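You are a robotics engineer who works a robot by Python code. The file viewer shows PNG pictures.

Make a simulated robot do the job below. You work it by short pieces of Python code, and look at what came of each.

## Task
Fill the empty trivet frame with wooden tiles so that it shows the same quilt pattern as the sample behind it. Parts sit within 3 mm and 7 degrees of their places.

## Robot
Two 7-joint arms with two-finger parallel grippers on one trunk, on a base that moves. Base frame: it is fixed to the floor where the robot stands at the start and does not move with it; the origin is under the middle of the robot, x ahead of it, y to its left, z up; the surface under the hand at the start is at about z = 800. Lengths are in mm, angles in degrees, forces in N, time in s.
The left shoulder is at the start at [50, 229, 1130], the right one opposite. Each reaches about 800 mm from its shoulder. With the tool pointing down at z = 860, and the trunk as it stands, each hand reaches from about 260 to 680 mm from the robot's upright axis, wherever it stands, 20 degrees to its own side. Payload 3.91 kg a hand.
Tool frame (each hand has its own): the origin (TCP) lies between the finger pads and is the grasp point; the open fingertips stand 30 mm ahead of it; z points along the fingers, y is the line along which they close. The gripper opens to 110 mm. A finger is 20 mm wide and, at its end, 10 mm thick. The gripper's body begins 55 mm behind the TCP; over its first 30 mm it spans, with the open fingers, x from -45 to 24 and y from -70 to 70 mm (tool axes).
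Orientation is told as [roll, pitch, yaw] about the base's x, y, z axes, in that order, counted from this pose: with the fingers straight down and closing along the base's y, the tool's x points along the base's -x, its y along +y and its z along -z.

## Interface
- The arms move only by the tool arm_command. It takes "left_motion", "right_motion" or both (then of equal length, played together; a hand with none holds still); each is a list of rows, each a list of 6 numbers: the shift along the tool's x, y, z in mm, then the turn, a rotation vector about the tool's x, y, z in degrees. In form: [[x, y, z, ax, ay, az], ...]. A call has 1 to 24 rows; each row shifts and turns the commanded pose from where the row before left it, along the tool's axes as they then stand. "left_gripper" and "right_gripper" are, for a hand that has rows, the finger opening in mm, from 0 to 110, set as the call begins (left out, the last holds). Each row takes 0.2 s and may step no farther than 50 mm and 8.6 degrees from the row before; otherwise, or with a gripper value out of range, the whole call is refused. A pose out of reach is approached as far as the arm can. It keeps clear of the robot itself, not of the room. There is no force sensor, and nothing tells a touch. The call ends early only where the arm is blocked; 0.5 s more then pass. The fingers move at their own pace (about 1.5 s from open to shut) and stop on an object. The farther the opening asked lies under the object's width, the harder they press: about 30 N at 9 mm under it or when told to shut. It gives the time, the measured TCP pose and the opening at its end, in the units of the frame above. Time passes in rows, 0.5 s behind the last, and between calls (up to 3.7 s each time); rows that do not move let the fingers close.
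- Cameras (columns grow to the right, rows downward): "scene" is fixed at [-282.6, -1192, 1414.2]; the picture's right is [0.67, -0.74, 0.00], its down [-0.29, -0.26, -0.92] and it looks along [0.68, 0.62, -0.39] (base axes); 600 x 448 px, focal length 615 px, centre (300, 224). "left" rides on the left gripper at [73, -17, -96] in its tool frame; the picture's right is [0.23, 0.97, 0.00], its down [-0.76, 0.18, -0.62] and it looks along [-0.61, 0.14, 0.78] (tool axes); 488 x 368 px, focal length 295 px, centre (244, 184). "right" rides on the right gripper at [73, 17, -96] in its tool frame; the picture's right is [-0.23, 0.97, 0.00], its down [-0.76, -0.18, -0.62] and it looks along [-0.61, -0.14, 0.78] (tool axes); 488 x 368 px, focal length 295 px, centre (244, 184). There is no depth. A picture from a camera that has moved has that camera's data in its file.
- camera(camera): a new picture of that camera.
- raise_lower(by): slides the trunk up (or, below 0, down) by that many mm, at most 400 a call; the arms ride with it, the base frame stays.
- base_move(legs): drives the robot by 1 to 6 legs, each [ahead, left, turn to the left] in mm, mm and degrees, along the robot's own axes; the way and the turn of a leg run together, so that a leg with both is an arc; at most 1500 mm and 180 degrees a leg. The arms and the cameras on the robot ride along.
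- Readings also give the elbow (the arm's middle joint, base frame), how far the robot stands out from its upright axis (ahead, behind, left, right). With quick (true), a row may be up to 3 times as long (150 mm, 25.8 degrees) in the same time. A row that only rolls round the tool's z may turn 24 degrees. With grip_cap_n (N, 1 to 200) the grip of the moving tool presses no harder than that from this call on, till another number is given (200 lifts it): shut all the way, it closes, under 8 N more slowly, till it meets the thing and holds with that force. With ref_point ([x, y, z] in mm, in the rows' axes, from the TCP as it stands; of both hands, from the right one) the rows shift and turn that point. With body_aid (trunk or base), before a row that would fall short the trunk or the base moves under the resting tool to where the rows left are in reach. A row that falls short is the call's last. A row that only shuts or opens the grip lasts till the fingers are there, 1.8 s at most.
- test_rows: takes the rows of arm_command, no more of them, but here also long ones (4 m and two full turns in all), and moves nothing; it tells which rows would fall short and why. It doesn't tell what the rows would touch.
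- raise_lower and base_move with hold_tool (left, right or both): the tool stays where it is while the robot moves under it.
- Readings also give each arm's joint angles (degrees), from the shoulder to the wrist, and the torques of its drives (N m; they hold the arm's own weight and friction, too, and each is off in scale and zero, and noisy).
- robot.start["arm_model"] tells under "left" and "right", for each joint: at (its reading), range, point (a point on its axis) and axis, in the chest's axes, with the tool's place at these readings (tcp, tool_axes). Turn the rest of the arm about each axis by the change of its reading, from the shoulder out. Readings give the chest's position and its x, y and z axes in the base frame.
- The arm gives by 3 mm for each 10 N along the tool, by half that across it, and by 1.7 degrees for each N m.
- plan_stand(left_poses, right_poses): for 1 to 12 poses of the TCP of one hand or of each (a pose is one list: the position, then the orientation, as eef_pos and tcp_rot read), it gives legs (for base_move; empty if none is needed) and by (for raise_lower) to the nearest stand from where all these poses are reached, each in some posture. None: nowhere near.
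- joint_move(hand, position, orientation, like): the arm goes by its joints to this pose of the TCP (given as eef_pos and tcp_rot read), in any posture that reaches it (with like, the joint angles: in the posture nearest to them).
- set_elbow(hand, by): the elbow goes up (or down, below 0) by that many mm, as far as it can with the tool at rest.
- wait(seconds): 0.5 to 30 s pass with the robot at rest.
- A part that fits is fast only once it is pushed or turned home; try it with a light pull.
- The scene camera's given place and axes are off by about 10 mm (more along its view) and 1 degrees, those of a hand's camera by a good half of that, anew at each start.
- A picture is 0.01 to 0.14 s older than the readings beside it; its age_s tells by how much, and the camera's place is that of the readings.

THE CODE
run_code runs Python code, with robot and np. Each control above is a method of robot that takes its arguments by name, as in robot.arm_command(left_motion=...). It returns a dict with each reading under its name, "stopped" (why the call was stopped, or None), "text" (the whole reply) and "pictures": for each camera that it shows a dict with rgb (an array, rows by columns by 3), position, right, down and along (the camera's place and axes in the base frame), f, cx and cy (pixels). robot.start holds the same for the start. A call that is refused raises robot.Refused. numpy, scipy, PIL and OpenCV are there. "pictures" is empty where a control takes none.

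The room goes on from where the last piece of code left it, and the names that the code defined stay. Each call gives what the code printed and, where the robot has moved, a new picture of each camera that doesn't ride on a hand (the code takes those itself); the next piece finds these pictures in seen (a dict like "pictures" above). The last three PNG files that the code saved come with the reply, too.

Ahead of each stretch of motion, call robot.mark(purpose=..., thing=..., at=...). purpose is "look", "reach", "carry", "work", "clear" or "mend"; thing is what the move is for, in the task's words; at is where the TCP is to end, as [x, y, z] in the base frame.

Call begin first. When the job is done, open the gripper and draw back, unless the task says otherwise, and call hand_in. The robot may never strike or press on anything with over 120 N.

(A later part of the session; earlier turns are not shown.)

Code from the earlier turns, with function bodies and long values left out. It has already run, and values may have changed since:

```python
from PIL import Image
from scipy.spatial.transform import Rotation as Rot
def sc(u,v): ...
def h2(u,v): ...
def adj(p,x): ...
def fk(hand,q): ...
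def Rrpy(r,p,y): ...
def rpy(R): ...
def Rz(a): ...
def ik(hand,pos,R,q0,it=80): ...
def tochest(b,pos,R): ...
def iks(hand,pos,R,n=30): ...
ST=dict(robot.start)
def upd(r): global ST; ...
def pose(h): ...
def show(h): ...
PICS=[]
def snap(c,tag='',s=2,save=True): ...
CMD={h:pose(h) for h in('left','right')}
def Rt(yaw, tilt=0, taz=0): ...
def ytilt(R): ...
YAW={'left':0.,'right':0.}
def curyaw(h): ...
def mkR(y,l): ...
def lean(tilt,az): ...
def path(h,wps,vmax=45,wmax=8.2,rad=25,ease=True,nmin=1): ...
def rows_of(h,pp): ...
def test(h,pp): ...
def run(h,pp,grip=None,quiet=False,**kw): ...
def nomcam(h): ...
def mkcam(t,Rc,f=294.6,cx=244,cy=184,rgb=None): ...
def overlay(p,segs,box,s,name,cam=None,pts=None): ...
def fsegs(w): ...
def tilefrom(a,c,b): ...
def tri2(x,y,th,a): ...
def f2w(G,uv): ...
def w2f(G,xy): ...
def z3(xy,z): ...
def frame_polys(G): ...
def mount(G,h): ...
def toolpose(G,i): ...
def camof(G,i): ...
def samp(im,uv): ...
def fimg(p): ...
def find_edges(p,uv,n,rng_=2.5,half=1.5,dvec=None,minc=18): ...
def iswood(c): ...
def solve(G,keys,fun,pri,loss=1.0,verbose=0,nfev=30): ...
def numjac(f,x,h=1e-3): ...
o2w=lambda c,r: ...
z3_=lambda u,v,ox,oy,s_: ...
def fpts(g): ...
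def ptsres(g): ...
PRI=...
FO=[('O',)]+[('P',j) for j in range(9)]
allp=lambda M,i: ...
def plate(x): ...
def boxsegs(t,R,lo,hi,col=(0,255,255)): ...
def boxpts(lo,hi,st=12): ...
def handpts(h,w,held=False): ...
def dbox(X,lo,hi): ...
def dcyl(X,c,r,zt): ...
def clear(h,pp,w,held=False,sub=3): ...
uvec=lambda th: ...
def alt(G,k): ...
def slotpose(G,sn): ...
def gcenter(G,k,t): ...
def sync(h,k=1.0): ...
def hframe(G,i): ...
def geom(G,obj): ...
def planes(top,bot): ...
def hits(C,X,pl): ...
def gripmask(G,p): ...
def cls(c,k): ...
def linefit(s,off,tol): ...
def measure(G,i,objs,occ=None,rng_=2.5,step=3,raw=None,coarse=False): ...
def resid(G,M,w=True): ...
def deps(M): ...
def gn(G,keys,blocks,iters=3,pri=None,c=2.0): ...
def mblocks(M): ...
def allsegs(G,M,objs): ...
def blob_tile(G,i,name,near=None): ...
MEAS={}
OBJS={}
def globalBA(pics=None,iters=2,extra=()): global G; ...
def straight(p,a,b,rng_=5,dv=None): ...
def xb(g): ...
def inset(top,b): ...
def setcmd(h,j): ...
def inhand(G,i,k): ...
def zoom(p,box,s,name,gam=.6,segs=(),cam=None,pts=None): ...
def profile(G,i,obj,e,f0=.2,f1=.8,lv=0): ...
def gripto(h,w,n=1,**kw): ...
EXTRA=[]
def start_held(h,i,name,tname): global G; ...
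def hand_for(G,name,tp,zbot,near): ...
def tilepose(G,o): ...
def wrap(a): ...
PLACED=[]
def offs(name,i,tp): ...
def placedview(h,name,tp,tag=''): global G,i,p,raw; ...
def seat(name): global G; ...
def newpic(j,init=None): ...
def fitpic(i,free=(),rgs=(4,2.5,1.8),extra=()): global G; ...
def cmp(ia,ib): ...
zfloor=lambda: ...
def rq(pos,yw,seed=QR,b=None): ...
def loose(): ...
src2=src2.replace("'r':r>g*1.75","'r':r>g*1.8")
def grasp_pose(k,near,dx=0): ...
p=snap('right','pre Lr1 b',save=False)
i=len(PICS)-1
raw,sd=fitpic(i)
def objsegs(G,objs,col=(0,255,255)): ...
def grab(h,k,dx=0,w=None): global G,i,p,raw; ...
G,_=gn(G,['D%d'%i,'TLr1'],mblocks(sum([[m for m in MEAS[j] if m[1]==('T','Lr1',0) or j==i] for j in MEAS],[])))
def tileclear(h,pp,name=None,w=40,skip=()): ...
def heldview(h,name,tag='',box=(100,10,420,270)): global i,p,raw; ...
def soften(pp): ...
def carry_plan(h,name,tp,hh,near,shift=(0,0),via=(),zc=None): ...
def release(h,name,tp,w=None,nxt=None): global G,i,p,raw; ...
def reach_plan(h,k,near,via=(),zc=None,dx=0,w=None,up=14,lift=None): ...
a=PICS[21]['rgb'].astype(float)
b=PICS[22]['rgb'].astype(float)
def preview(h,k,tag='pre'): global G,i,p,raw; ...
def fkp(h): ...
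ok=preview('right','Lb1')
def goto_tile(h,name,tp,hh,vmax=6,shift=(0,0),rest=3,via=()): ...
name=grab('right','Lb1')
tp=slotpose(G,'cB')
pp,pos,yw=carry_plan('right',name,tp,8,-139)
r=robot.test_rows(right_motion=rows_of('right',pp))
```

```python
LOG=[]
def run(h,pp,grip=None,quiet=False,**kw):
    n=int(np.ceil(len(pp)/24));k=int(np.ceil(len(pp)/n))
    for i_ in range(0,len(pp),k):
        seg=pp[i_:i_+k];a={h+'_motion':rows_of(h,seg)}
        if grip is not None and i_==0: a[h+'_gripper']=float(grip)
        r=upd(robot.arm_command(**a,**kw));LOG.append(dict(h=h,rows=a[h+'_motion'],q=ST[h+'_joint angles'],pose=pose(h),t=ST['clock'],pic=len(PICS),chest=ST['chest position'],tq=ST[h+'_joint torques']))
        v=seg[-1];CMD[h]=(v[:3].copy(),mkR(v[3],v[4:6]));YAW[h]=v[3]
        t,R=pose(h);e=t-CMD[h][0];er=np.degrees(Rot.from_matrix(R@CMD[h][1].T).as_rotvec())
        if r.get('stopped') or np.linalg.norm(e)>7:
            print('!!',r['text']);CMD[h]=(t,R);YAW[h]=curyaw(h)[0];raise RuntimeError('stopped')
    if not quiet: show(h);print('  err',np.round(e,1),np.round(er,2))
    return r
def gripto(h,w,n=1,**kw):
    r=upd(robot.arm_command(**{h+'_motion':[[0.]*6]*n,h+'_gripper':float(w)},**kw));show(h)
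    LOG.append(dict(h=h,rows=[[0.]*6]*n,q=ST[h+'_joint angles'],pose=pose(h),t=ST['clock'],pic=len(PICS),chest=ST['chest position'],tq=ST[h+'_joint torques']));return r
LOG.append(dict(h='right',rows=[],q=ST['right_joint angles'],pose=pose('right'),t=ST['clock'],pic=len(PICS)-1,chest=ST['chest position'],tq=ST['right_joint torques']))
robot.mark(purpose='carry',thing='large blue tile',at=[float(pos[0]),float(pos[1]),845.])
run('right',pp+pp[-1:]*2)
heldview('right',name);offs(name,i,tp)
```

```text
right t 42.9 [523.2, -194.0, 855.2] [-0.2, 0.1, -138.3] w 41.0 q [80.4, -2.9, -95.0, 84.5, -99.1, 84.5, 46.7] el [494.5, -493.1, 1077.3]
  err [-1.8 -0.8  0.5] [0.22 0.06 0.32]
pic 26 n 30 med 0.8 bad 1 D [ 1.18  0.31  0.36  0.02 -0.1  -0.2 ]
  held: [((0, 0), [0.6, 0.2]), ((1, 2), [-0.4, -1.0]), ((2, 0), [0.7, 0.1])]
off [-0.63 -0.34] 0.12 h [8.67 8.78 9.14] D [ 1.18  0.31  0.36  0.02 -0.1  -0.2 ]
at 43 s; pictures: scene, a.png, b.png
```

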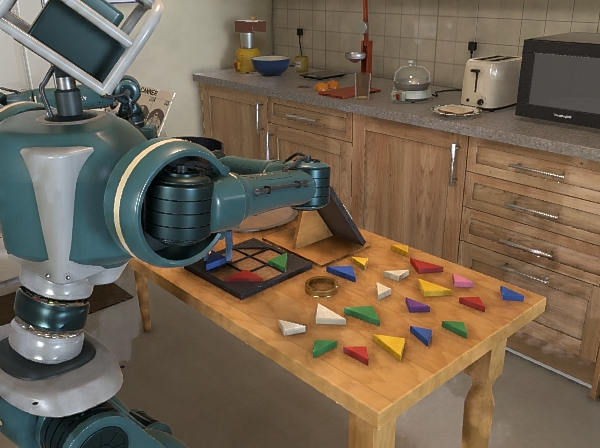

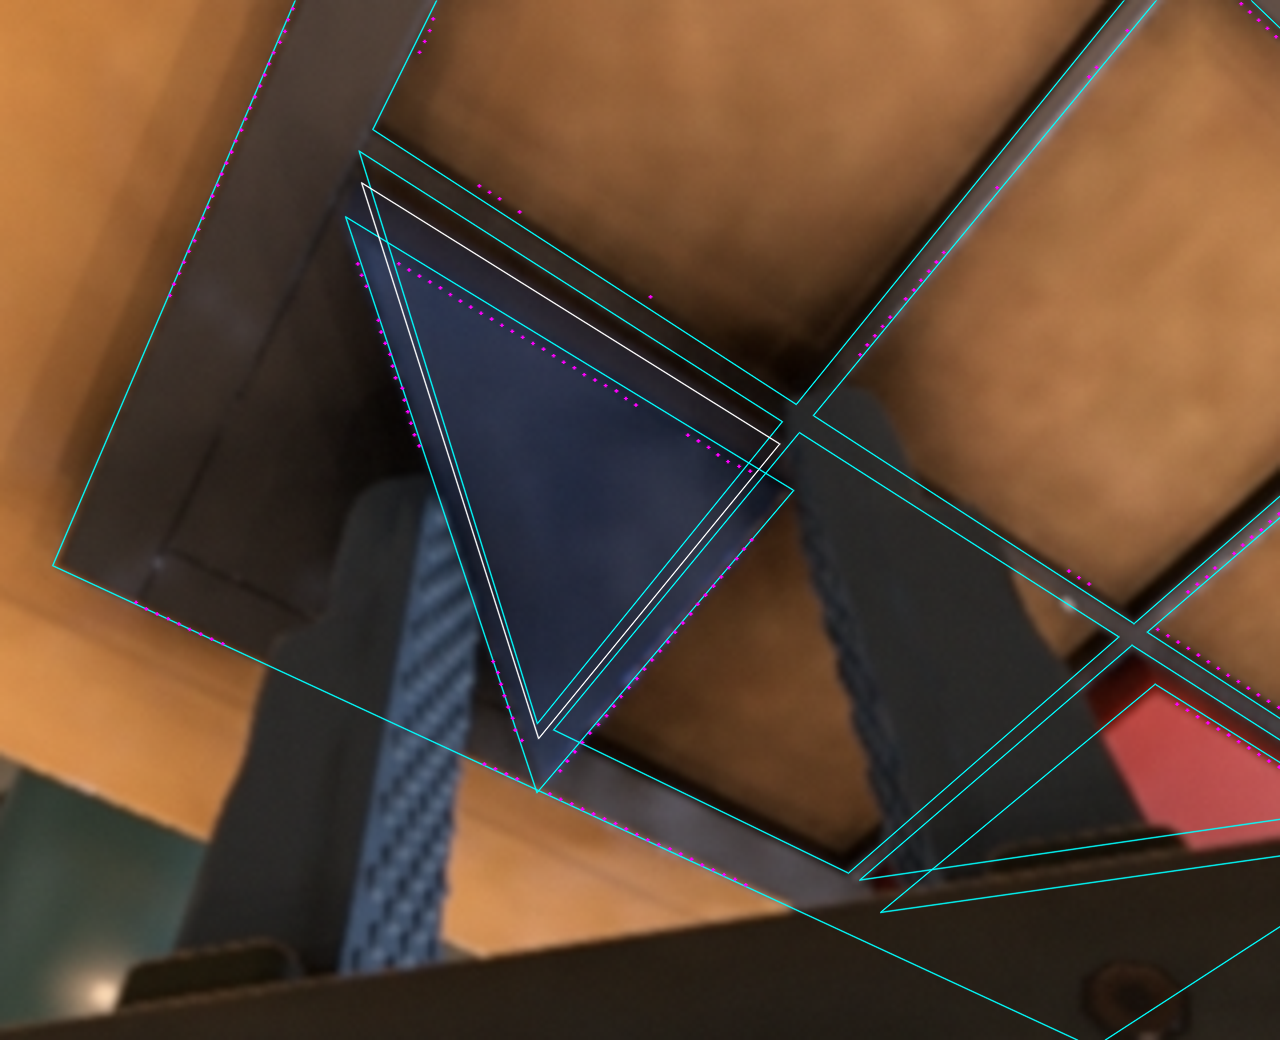

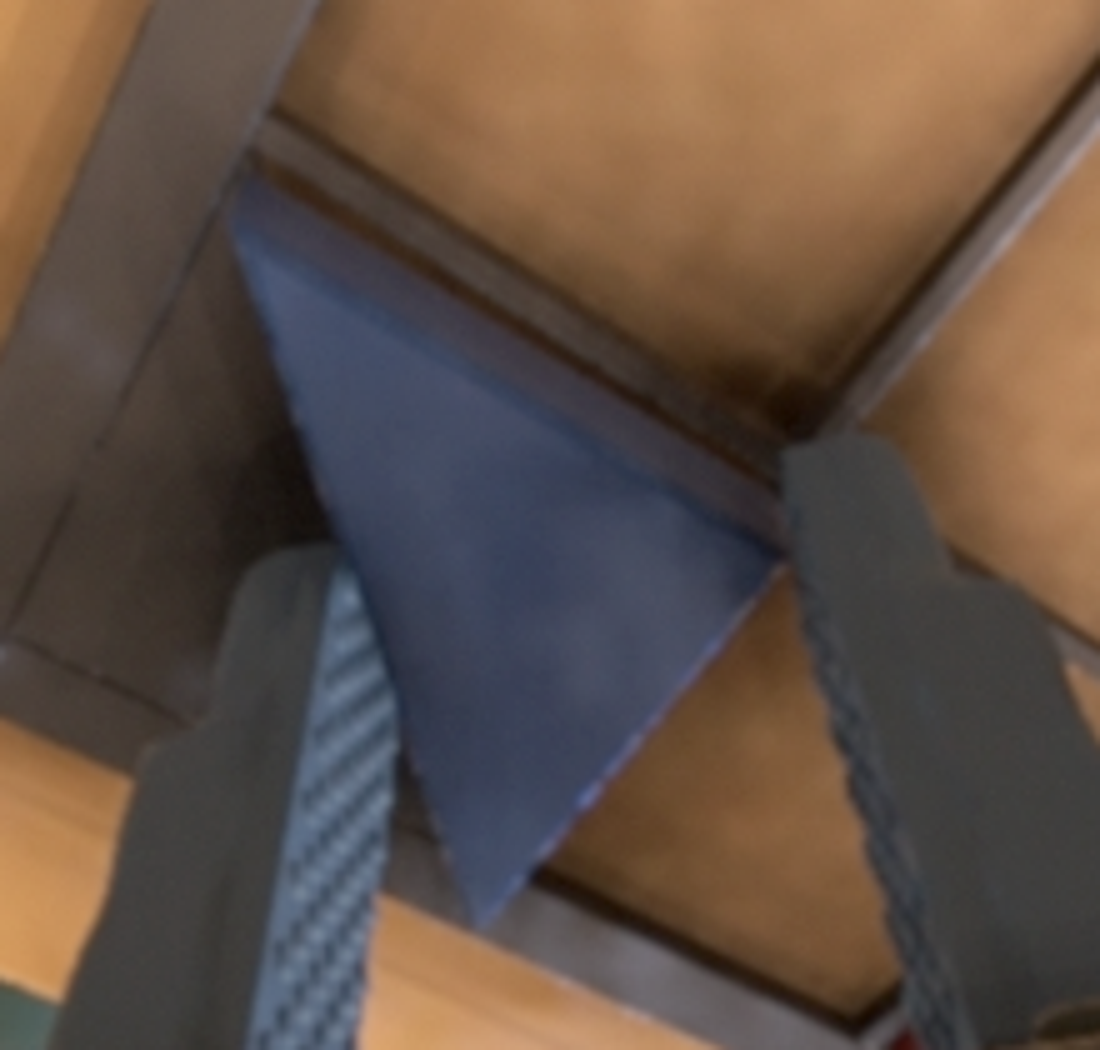

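```python
src2=src2.replace("ok&=cls(ci,kc)\n","ok&=(cls(ci,kc)|((ci[:,0]<co[:,0]*.66)&(ci[:,0]<ci[:,1]*2.1)&(ci[:,0]>ci[:,1]*.95)&(ci[:,2]<ci[:,0]*1.2)) if not tile else cls(ci,kc)|((kc=='b')&(ci[:,2]>ci[:,0]*.95)&(ci[:,2]>ci[:,1]*1.05)))\n")
src2=src2.replace("(co[:,0]<co[:,1]*2.1)&(co[:,0]>co[:,1]*1.2)","(co[:,0]<co[:,1]*2.2)&(co[:,0]>co[:,1]*1.2)")
exec(src2)
for j in(19,20,21,22,25,26): MEAS[j]=[m for m in measure(G,j,OBJS[j],rng_=2) if not(j==21 and m[1][0]=='H' and m[3]==1)]
sd=globalBA(extra=EXTRA);tp=slotpose(G,'cB');offs(name,i,tp);print(G['H'+name],G['ZF'],G['TLr1f']-slotpose(G,'cR'),[(m[1:4],np.round(resid(G,[m],False),1).tolist()) for m in MEAS[i]])
setcmd('right',i)
goto_tile('right',name,tp,5.2)
heldview('right',name);d,da,zb=offs(name,i,tp)
```

```text
n 1232 med|r| 0.39 >3: 0.022
Mleft [ 1.04 -3.89  5.61  0.29 -0.06  0.25] +- [0.26 0.21 0.38 0.04 0.05 0.06]
Mright [-1.01 -6.87  0.49 -0.17 -0.19 -0.35] +- [0.26 0.2  0.4  0.05 0.05 0.07]
F [ 569.19 -244.77   -3.92] +- [0.2  0.21 0.06]
FD [ 63.01   2.9  104.93  92.74 125.8   12.02   6.99] +- [0.07 0.03 0.11 0.1  0.16 0.18 0.15]
TD [41.07 29.45 12.05] +- [0.1  0.16 0.14]
z0 [799.36] +- [0.42]
off [-0.48 -0.29] 0.36 h [8.72 8.89 9.1 ] D [ 0.87  0.27  0.13 -0.07 -0.02 -0.14]
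[ -0.   -20.42  89.88   2.52   0.11   0.2 ] [7.54] [ 0.13 -0.76  0.08] [((('O',), 0, 0), [0.0, -0.0]), ((('O',), 2, 0), [0.1, 0.0]), ((('O',), 3, 0), [0.0, -0.2]), ((('P', 0), 3, 0), [0.2, 0.1]), ((('P', 2), 1, 1), [1.4, 1.8]), ((('P', 2), 2, 1), [-0.2, -0.1]), ((('P', 2), 3, 1), [-0.3, -0.3]), ((('P', 4), 1, 1), [-0.1, -0.1]), ((('P', 6), 0, 1), [-0.0, 0.0]), ((('P', 6), 3, 0), [-0.8, -0.8]), ((('P', 8), 0, 1), [-0.3, -0.2]), ((('P', 8), 1, 1), [0.0, 0.2]), ((('P', 8), 2, 0), [-0.8, -0.7]), ((('P', 8), 3, 1), [-0.1, -0.1]), ((('H', 'Lb1h', 26), 0, 0), [0.4, 0.1]), ((('H', 'Lb1h', 26), 1, 2), [-0.5, -0.9]), ((('H', 'Lb1h', 26), 1, 1), [1.1, 1.0]), ((('H', 'Lb1h', 26), 2, 0), [0.3, 0.0]), ((('T', 'Lr1f', 1), 0, 2), [0.3, 0.3])]
pic 27 n 34 med 0.78 bad 0 D [ 0.16  0.53 -0.25 -0.03 -0.09  0.05]
  held: [((0, 0), [0.4, 0.1]), ((1, 2), [-0.7, -0.8]), ((1, 1), [0.1, 0.2]), ((2, 0), [0.3, -0.0])]
off [ 0.16 -0.4 ] -0.25 h [4.84 5.01 5.19] D [ 0.16  0.53 -0.25 -0.03 -0.09  0.05]
at 44 s; pictures: scene, a.png, b.png
```

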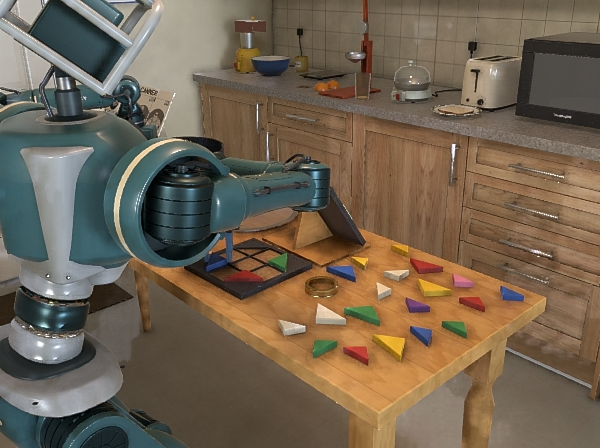

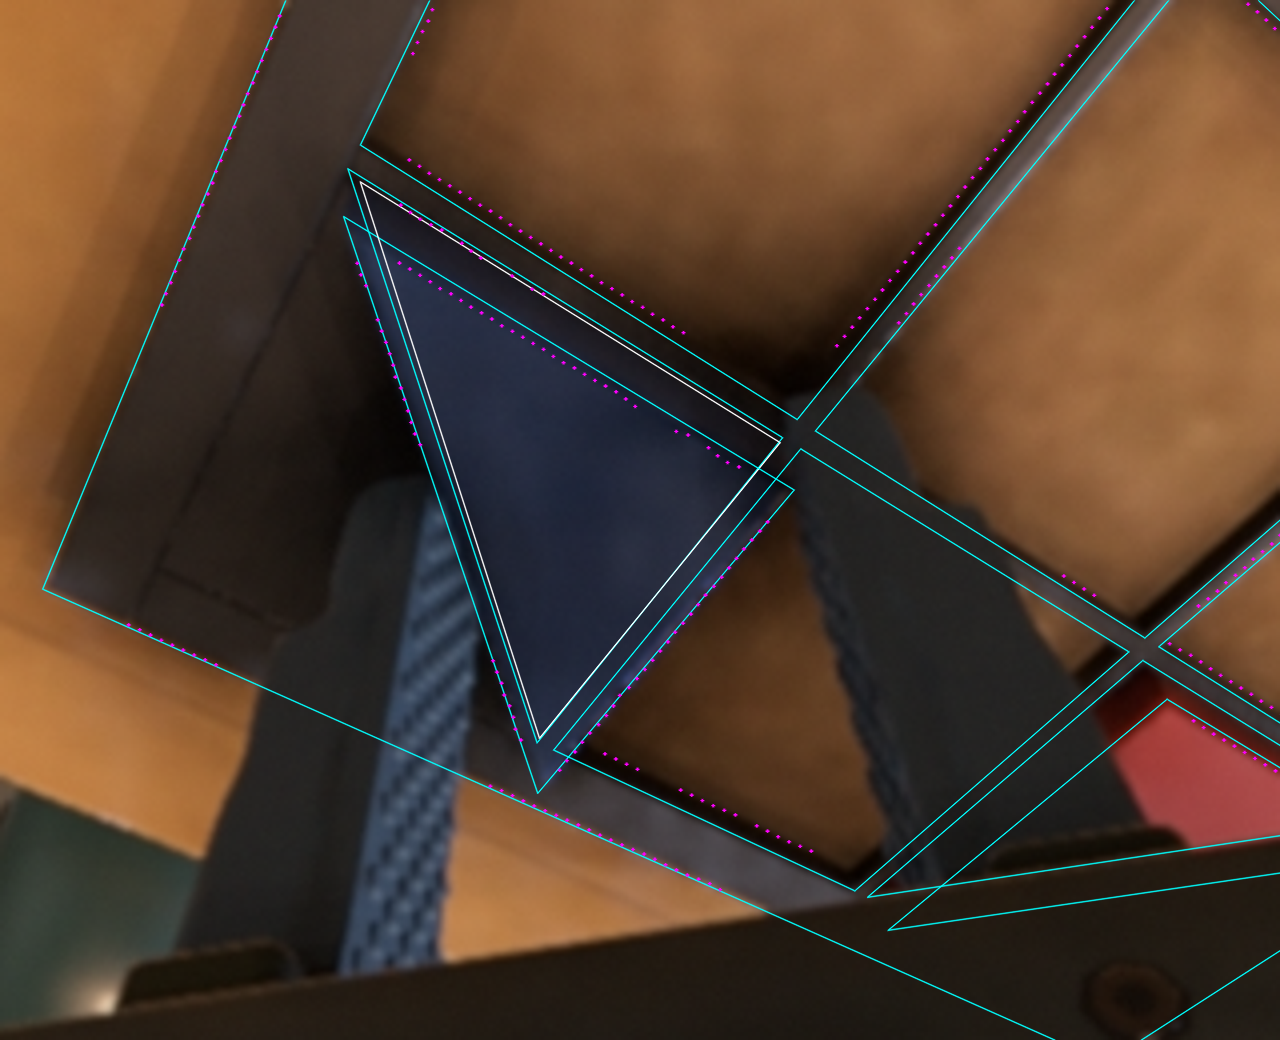

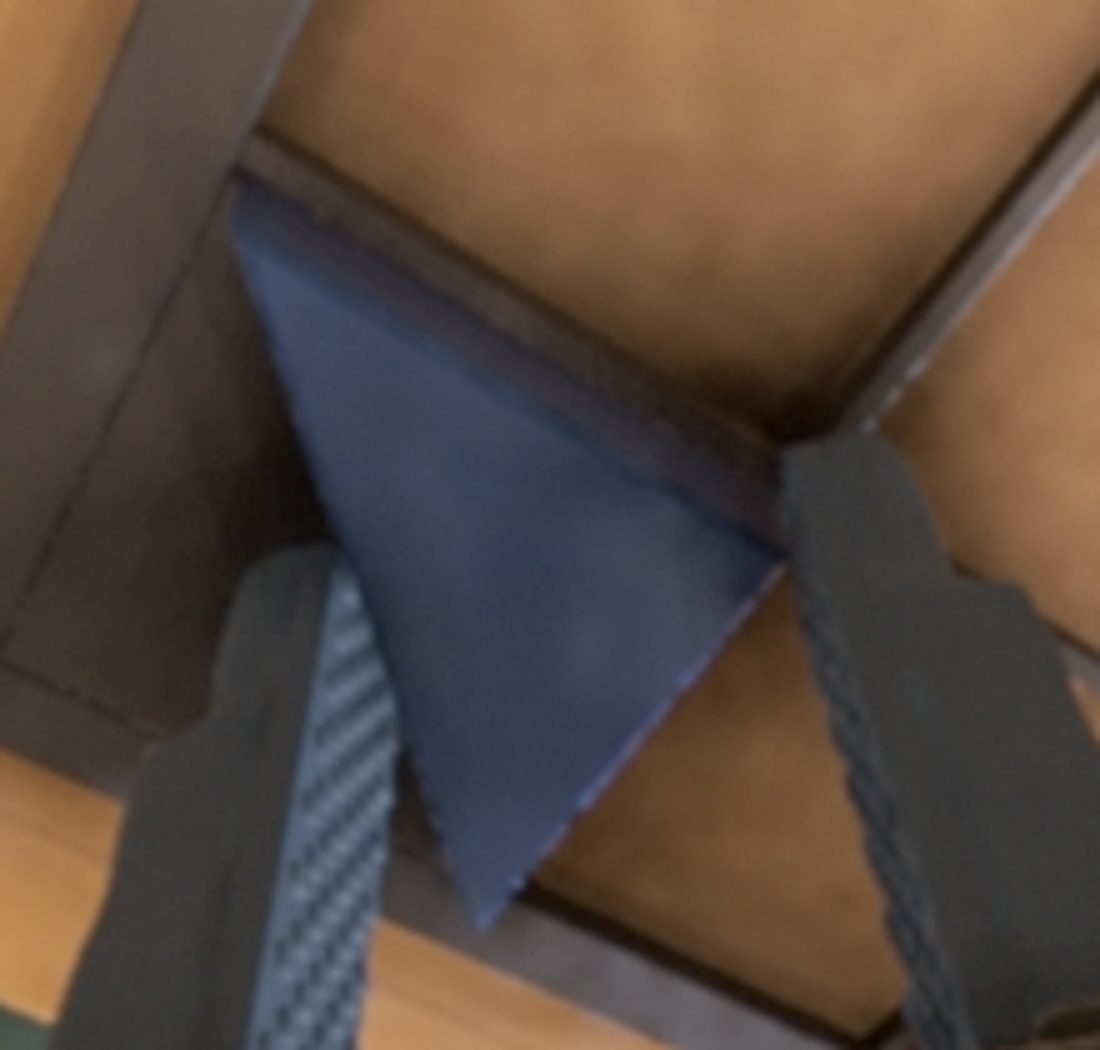

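```python
goto_tile('right',name,tp,.9,vmax=3,rest=2)
heldview('right',name);d,da,zb=offs(name,i,tp)
```

```text
pic 28 n 36 med 0.59 bad 3 D [-0.16  1.32  0.1  -0.05 -0.03 -0.05]
  held: [((0, 0), [0.4, 0.1]), ((1, 2), [-0.4, -0.9]), ((1, 1), [0.3, 1.0]), ((2, 0), [0.2, -0.1])]
off [-0.09 -0.11] 0.25 h [1.23 1.7  1.64] D [-0.16  1.32  0.1  -0.05 -0.03 -0.05]
at 45 s; pictures: scene, a.png, b.png
```

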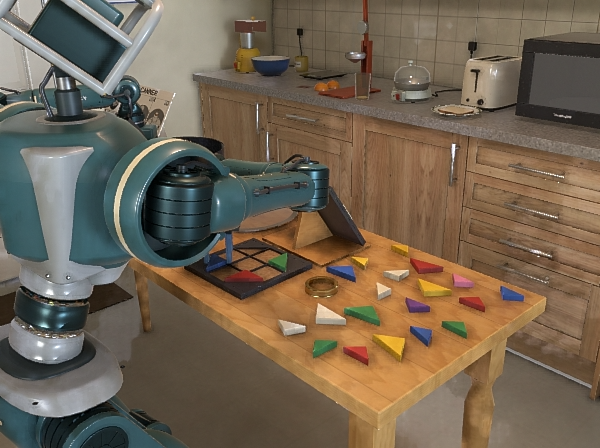

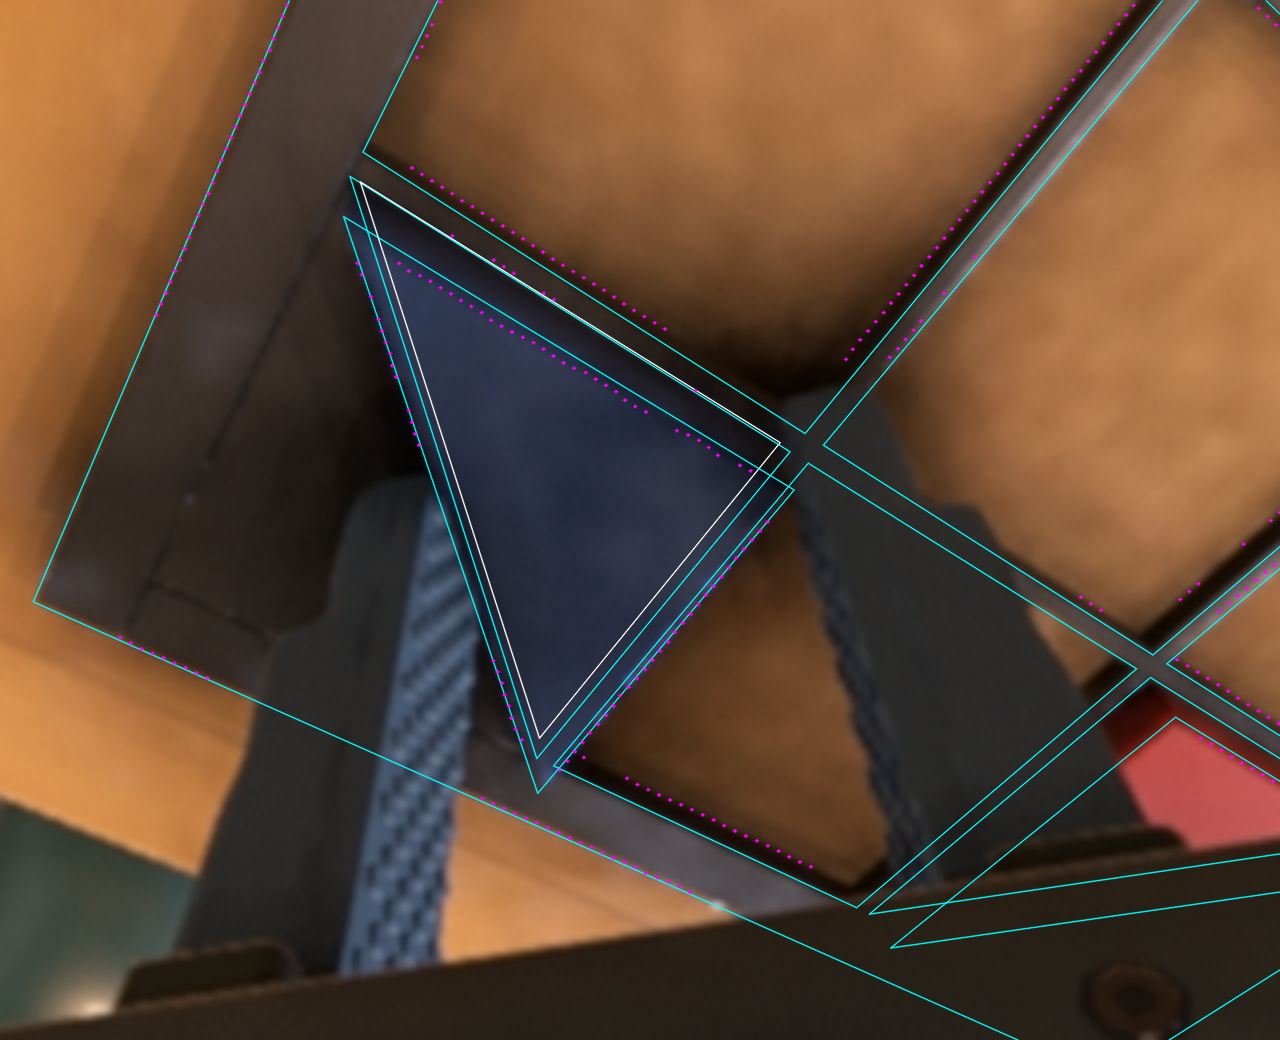

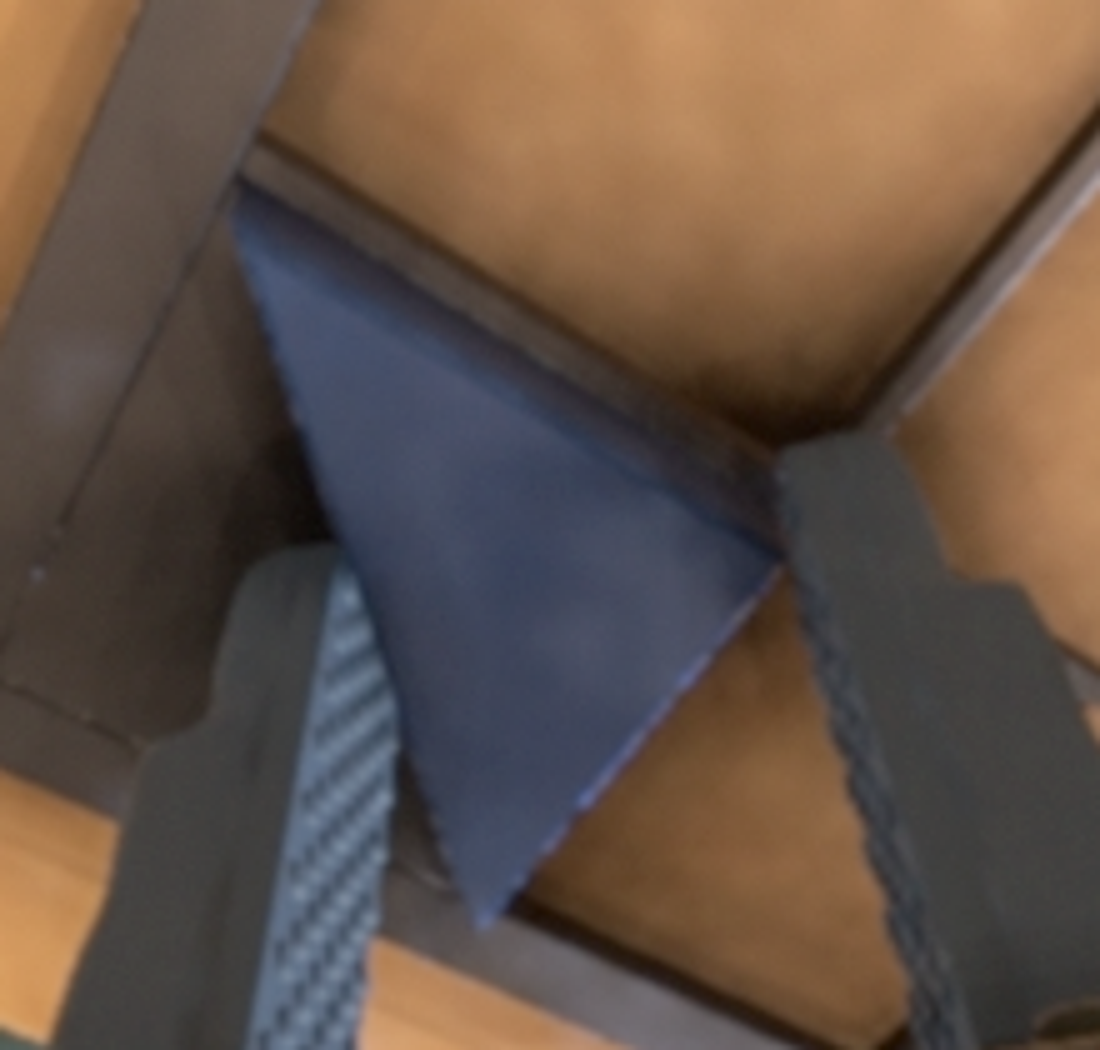

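```python
robot.mark(purpose='clear',thing='large blue tile',at=[float(x) for x in CMD['right'][0]+[0,0,30]])
release('right',name,tp)
pp,pos,yw=reach_plan('right','Ly2',-91,via=[([590,-450,885],-110)])
```

```text
right t 45.7 [524.4, -194.8, 847.8] [0.2, 0.1, -138.5] w 46.7 q [79.8, -3.2, -95.8, 84.0, -99.9, 84.0, 46.8] el [495.0, -489.7, 1071.8]
pic 29 n 34 med 0.39 bad 2 D [-0.21  1.38  0.14 -0.04 -0.03 -0.06]
hand moved [-0.04 -0.03 -0.06] free fit [-0.33 -0.15  0.04  0.8   0.55  0.27] sd [0.38 0.37 0.32 0.6  2.04 0.74] h [0.83 0.52 1.06]
pic 29 n 34 med 0.58 bad 4 D [-0.22  1.4   0.1  -0.06 -0.04 -0.06]
pic 29 n 34 med 0.55 bad 3 D [-0.21  1.4   0.11 -0.06 -0.04 -0.06]
  seated fit [-0.81 -0.56] 0.41 [((0, 0), [0.2, 0.1]), ((1, 2), [0.3, 0.3]), ((2, 0), [0.1, 0.2])]
rows 15 yaw -139 -> -91 {'sample': 35, 'wedge': 98, 'rings': 34, 'lid': 142, 'pot': 290} tile gaps [ 5. 11. 23. 26. 28. 29. 30. 31. 31. 32. 33. 33. 34. 35. 35. 36. 36. 35. 34. 39. 38. 36. 35. 34. 33. 30. 26. 21. 16. 13. 11.]
  at grasp {'sample': 138, 'wedge': 235, 'rings': 158, 'lid': 392, 'pot': 635} 26.1
   every row is in reach
at 46 s; pictures: scene, a.png, b.png
```

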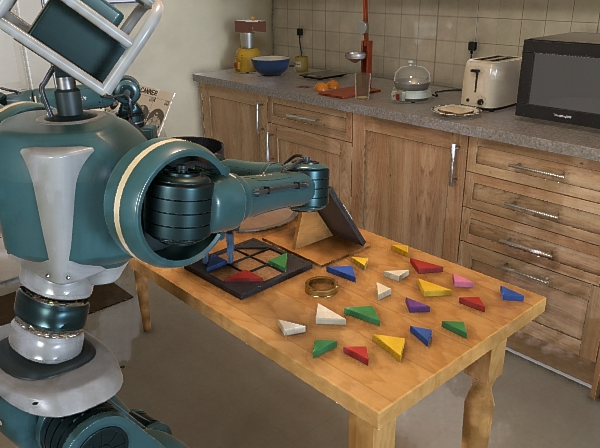

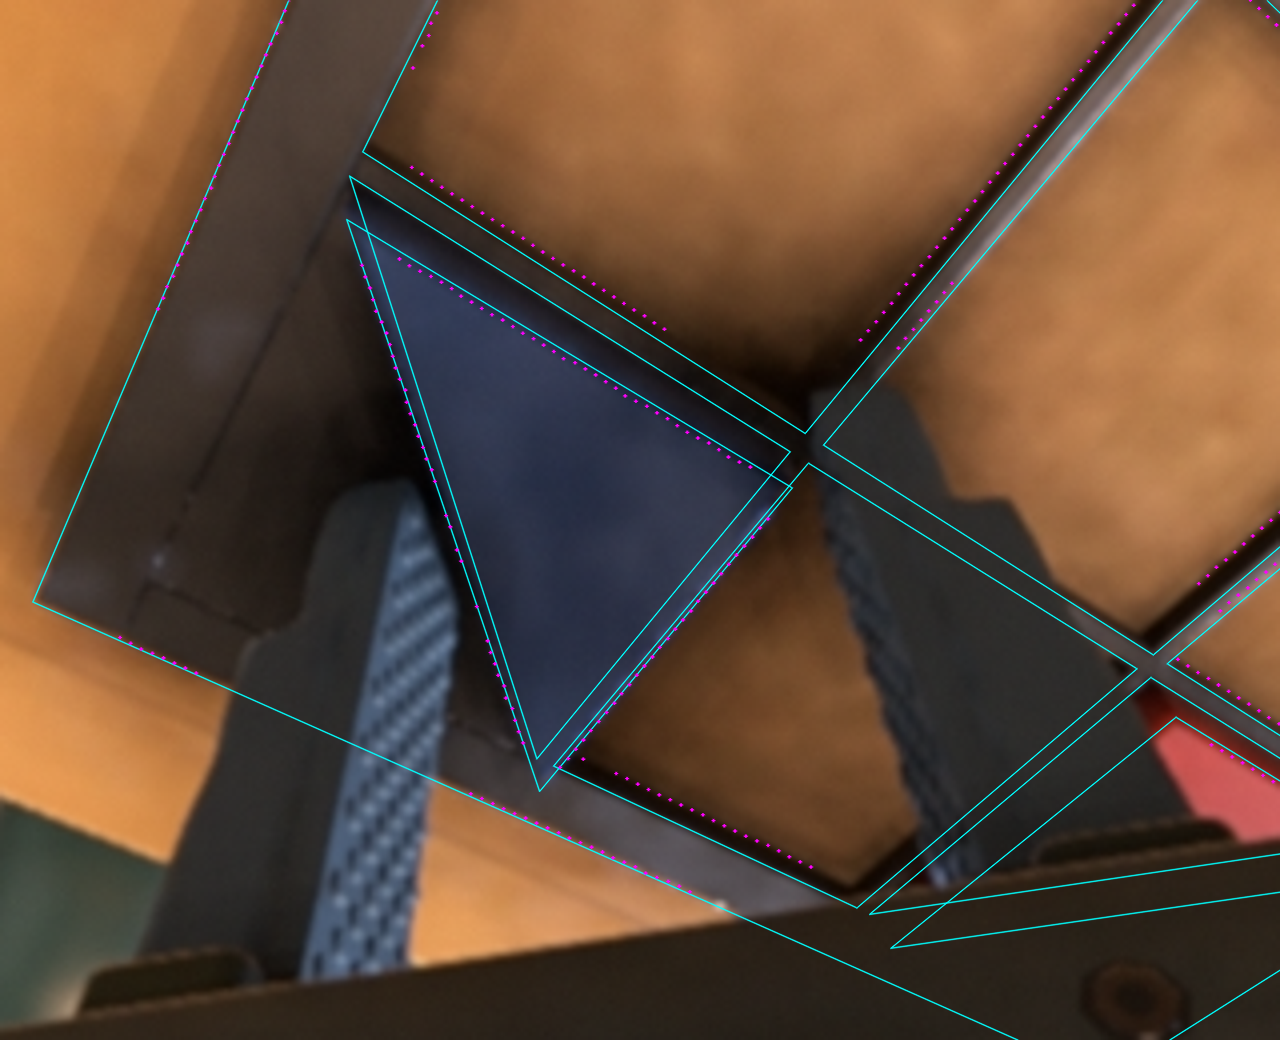

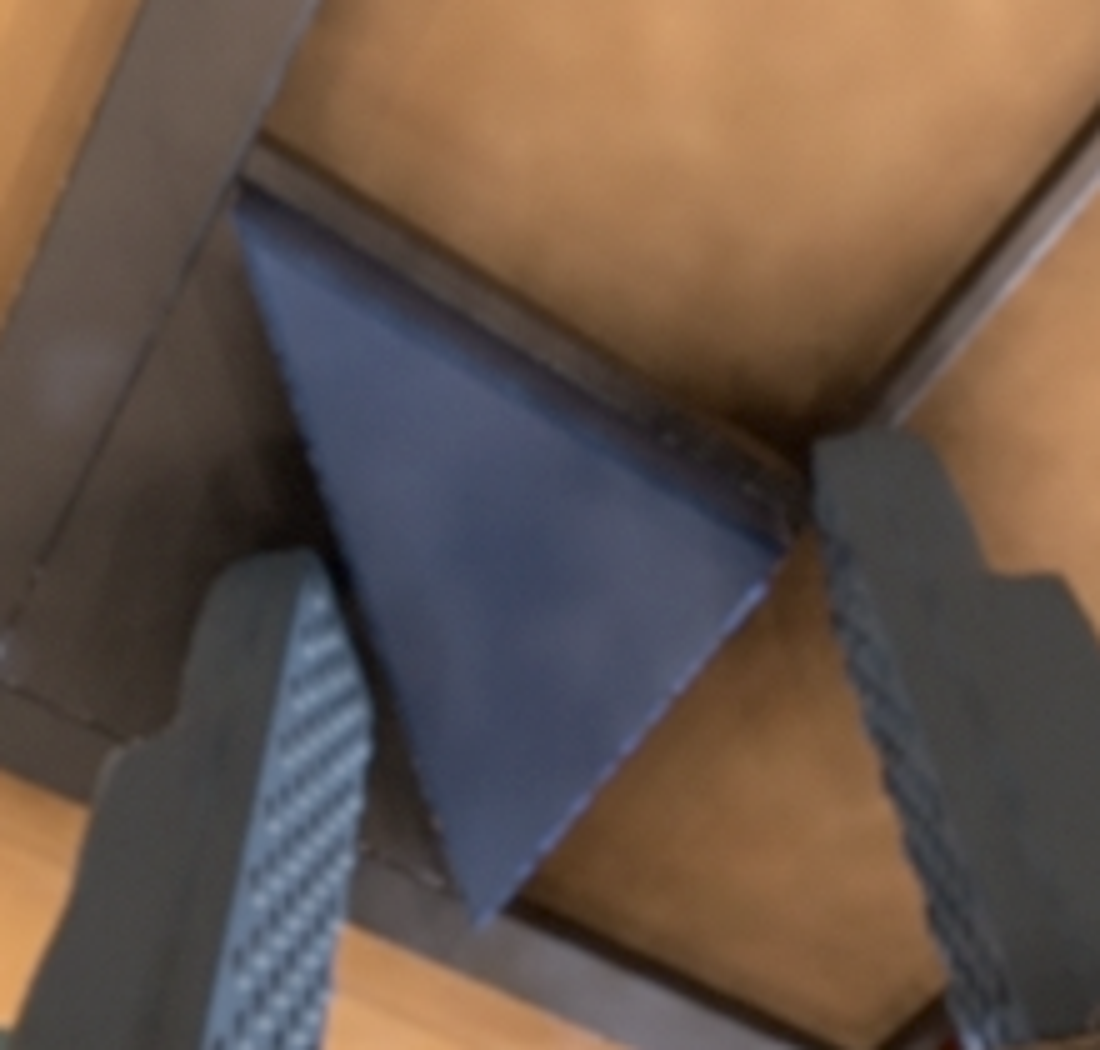

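```python
def link(name,ih,sig=.25):
    fn=name[:-1]+'f'
    def f(g):
        a=geom(g,('H',name,ih))[1][:,:2].mean(0);b=geom(g,('T',fn,1))[1][:,:2].mean(0);return (a-b)/sig
    EXTRA.append((f,{'H'+name,'D%d'%ih,'T'+fn,'TD'},True))
link('Lb1h',28);link('Lr1h',21,.35);link('Lg2h',13,.35)
PRI['ZF']=(np.array([8.]),np.array([.5]))
sd=globalBA(extra=EXTRA);print(G['ZF'],sd['ZF'],G['BV'],G['BS'],[G['T'+k+'f']-slotpose(G,s_) for k,s_ in(('Lr1','cR'),('Lb1','cB'),('Lg2','cG'))],G['HLb1h'],tilepose(G,('H','Lb1h',28)))
setcmd('right',i)
pp,pos,yw=reach_plan('right','Ly2',-91,via=[([590,-450,885],-110)])
robot.mark(purpose='reach',thing='large yellow tile',at=[float(x) for x in pos])
run('right',pp+pp[-1:],grip=52)
ok=preview('right','Ly2');print(ok)
```

```text
n 1334 med|r| 0.39 >3: 0.025
Mleft [ 1.09 -3.87  5.57  0.28 -0.07  0.28] +- [0.26 0.21 0.37 0.04 0.05 0.06]
Mright [-0.93 -6.97  0.36 -0.22 -0.18 -0.32] +- [0.24 0.18 0.39 0.04 0.05 0.06]
F [ 569.23 -244.86   -3.94] +- [0.18 0.19 0.06]
FD [ 63.01   2.94 104.91  92.62 125.71  12.08   7.11] +- [0.07 0.03 0.11 0.1  0.16 0.18 0.15]
TD [41.1  29.46 12.01] +- [0.09 0.16 0.14]
z0 [799.46] +- [0.41]
[7.66] [0.14] [0.8] [0.01 1.02] [array([ 0.18, -0.7 ,  0.07]), array([  -0.69,   -0.52, -359.57]), array([-0.06,  0.25, -0.31])] [  0.23 -20.52  90.     2.35   0.1    0.13] (array([ 510.64, -178.44,  -48.53]), array([0.92, 1.34, 1.24]))
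rows 15 yaw -139 -> -91 {'sample': 35, 'wedge': 98, 'rings': 34, 'lid': 142, 'pot': 290} tile gaps [ 5. 11. 22. 25. 28. 29. 30. 30. 31. 32. 32. 33. 34. 35. 35. 36. 36. 35. 34. 39. 38. 36. 35. 34. 33. 30. 26. 21. 16. 13. 11.]
  at grasp {'sample': 138, 'wedge': 236, 'rings': 158, 'lid': 392, 'pot': 635} 26.1
   every row is in reach
right t 49.2 [739.7, -618.4, 851.6] [-0.4, -0.2, -90.9] w 51.8 q [82.2, 35.1, -92.6, 52.6, -90.9, 81.0, -71.4] el [453.9, -690.1, 1092.6]
  err [-0.8 -0.5 -0.5] [-0.19  0.4  -0.23]
pic 30 n 38 med 1.48 bad 6 D [ 1.11 -0.02 -0.2   0.11  0.26  0.01]
  in hand [ -0.57  19.78 -89.4  -10.03] [((0, 2), [1.4, 1.2]), ((0, 1), [-0.8, -0.6]), ((1, 0), [0.1, -0.1]), ((2, 0), [-0.9, -0.7])]
True
at 49 s; pictures: scene, a.png
```

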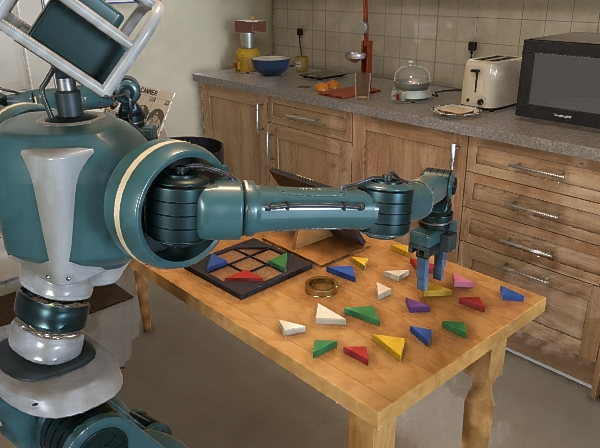

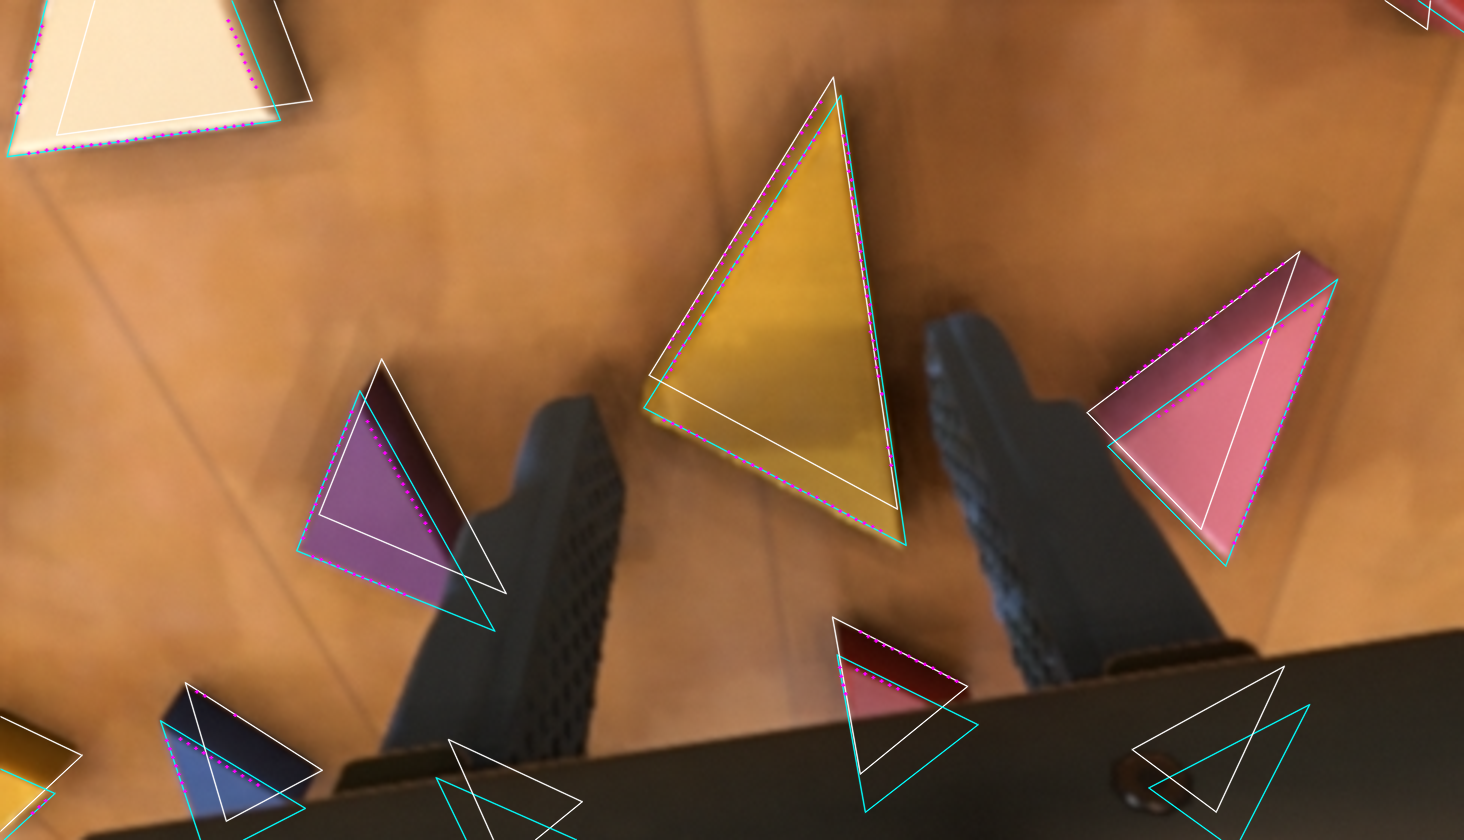

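```python
pr_=[profile(G,i,('T','Ly2',0),e,*ff) for e,ff in((0,(.3,.7)),(1,(.3,.7)),(2,(.3,.7)))]
for j,s_ in enumerate(pr_[0][0]): print(s_,*[np.round(q[1][j]) for q in pr_])
zoom(p,(200,15,320,195),7,'b.png',1.)
```

```text
-5.0 [215. 155.  48.] [158. 115.  46.] [168. 118.  39.]
-4.5 [215. 154.  46.] [159. 116.  46.] [168. 118.  38.]
-4.0 [215. 154.  44.] [159. 116.  47.] [166. 116.  37.]
-3.5 [215. 153.  42.] [160. 117.  47.] [163. 113.  35.]
-3.0 [214. 152.  41.] [160. 118.  47.] [157. 107.  32.]
-2.5 [213. 151.  40.] [161. 118.  48.] [150. 100.  28.]
-2.0 [210. 149.  40.] [161. 119.  48.] [141.  92.  24.]
-1.5 [204. 145.  39.] [162. 120.  49.] [129.  82.  21.]
-1.0 [197. 140.  38.] [164. 122.  51.] [117.  72.  18.]
-0.5 [189. 133.  36.] [167. 125.  55.] [102.  61.  15.]
0.0 [180. 127.  35.] [169. 128.  60.] [88. 50. 11.]
0.5 [172. 121.  35.] [168. 128.  63.] [75. 41.  8.]
1.0 [165. 117.  35.] [162. 123.  62.] [66. 35.  8.]
1.5 [160. 113.  36.] [151. 113.  57.] [62. 33.  9.]
2.0 [156. 111.  37.] [137.  99.  49.] [61. 33. 11.]
2.5 [153. 108.  38.] [124.  86.  42.] [62. 34. 13.]
3.0 [149. 105.  39.] [116.  78.  39.] [63. 36. 15.]
3.5 [144. 101.  40.] [113.  75.  40.] [65. 37. 16.]
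4.0 [138.  95.  39.] [113.  75.  42.] [66. 37. 16.]
4.5 [131.  88.  38.] [115.  76.  44.] [67. 38. 16.]
5.0 [126.  82.  36.] [116.  77.  46.] [67. 38. 16.]
5.5 [122.  78.  36.] [117.  77.  47.] [68. 39. 17.]
6.0 [121.  76.  37.] [118.  78.  48.] [70. 40. 17.]
6.5 [121.  76.  38.] [119.  79.  49.] [71. 41. 18.]
7.0 [122.  77.  40.] [120.  79.  49.] [72. 41. 18.]
7.5 [124.  78.  41.] [121.  80.  49.] [73. 42. 19.]
8.0 [126.  79.  42.] [122.  81.  50.] [74. 42. 19.]
8.5 [128.  80.  43.] [123.  82.  51.] [74. 42. 19.]
9.0 [130.  82.  44.] [125.  83.  51.] [75. 43. 19.]
9.5 [131.  83.  44.] [127.  84.  52.] [75. 43. 19.]
10.0 [133.  83.  45.] [129.  85.  53.] [76. 44. 19.]
at 49 s; pictures: b.png
```

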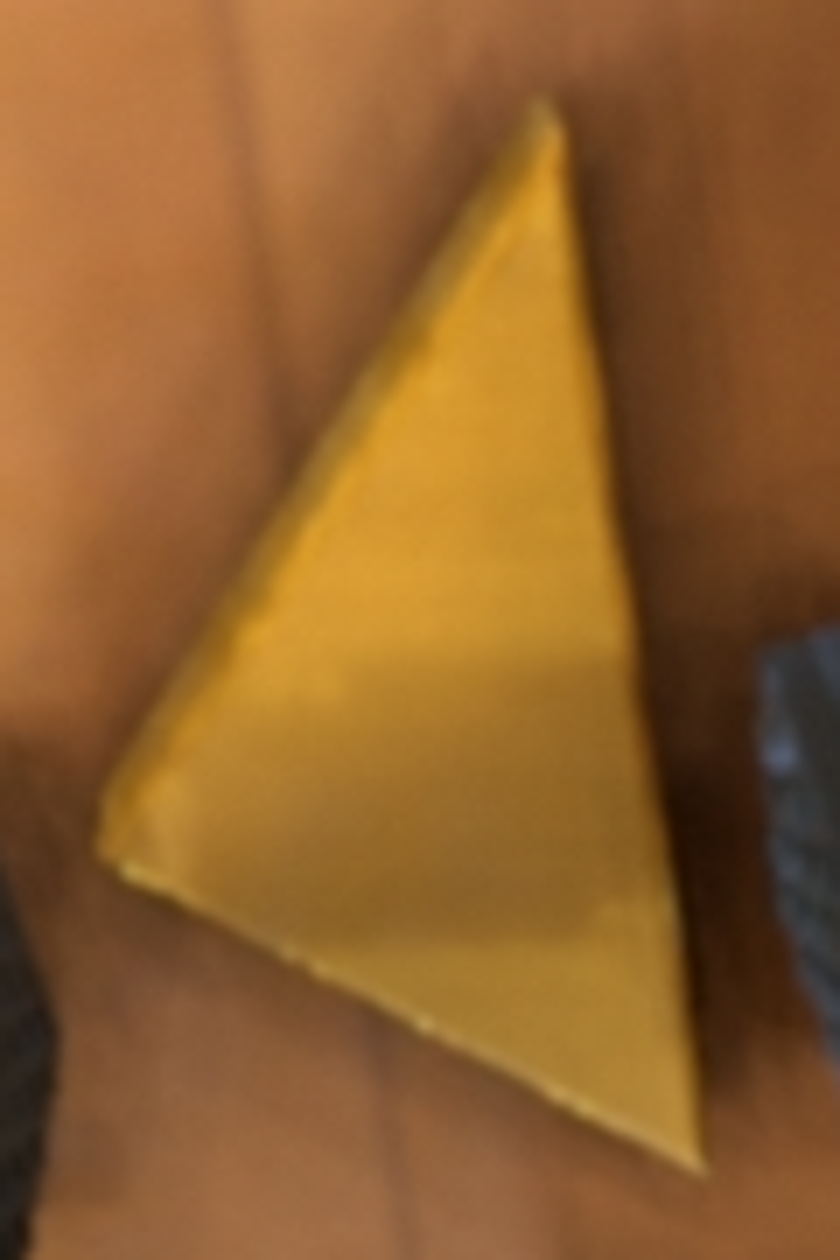

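```python
src2=src2.replace("kc=='y' and obj[0]=='T' and not obj[2]","kc=='y' and mm0>=.75 and obj[0]=='T' and not obj[2]")
exec(src2)
def refit(h,k):
    global G,raw
    o=('T',k,0)
    for it in range(3):
        raw=[];MEAS[i]=measure(G,i,OBJS[i],rng_=3 if it<2 else 2,raw=raw)
        ks=sorted({'T'+m[1][1] for m in MEAS[i] if m[1][0]=='T' and not m[1][2]})
        M=sum([[m for m in MEAS[j] if (m[1][0]=='T' and 'T'+m[1][1] in ks) or j==i] for j in MEAS],[])
        G,_=gn(G,['D%d'%i]+ks,mblocks(M))
    setcmd(h,i);print('  in hand',inhand(G,i,k),[(m[2:4],np.round(resid(G,[m],False),1).tolist()) for m in MEAS[i] if m[1]==o])
refit('right','Ly2');sd=globalBA(extra=EXTRA);refit('right','Ly2')
DG=3.0
name=grab('right','Ly2')
tp=slotpose(G,'cY');pp,pos,yw=carry_plan('right',name,tp,8,-49,via=[([605,-440,882],-70)])
r=robot.test_rows(right_motion=rows_of('right',pp));print(r['text'])
```

```text
in hand [  0.26  19.2  -89.78  -9.79] [((0, 2), [1.9, 1.5]), ((0, 1), [-0.0, -0.3]), ((1, 0), [0.2, 0.0]), ((2, 0), [0.1, 0.1])]
n 1372 med|r| 0.41 >3: 0.026
Mleft [ 1.08 -3.82  5.59  0.29 -0.07  0.28] +- [0.25 0.2  0.37 0.04 0.05 0.06]
Mright [-0.93 -6.92  0.36 -0.2  -0.17 -0.31] +- [0.24 0.18 0.39 0.04 0.05 0.06]
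F [ 569.21 -244.84   -3.95] +- [0.18 0.19 0.05]
FD [ 62.99   2.94 104.89  92.61 125.69  12.19   7.21] +- [0.06 0.03 0.1  0.09 0.15 0.18 0.14]
TD [41.   28.92 12.17] +- [0.09 0.13 0.14]
z0 [799.39] +- [0.41]
  in hand [  0.13  19.18 -89.8   -9.56] [((0, 2), [1.7, 1.4]), ((0, 1), [-0.0, -0.4]), ((1, 0), [0.2, 0.0]), ((2, 0), [0.1, 0.1])]
right t 51.6 [738.1, -618.6, 837.8] [-0.1, 0.1, -90.3] w 40.7 q [80.9, 35.5, -92.6, 53.2, -91.2, 79.2, -71.6] el [452.8, -690.6, 1084.2]
pic 31 n 30 med 0.77 bad 1 D [-0.08 -0.03  0.74 -0.06 -0.13 -0.28]
H [  0.31  20.47 -90.22   3.07   0.01  -0.12] sd [0.15 0.08 0.18 0.16 0.3  0.23]
   (0, 2) [1.62 0.31] 0.51
   (0, 1) [ 0.08 -0.2 ] 0.43
   (1, 0) [0.04 0.13] 0.22
   (2, 0) [ 0.25 -0.03] 0.23
rows 15 yaw -91 -> -49 {'sample': 23, 'wedge': 50, 'rings': 34, 'lid': 93, 'pot': 278} tile gaps [26. 26. 26. 23. 30. 30. 30. 30. 30. 30. 31. 25. 25. 25. 25. 25. 23. 23. 23. 23. 23. 22. 22. 22. 29. 24. 19. 14.  9.  6.  3.]
every row is in reach
at 52 s; pictures: scene, a.png
```

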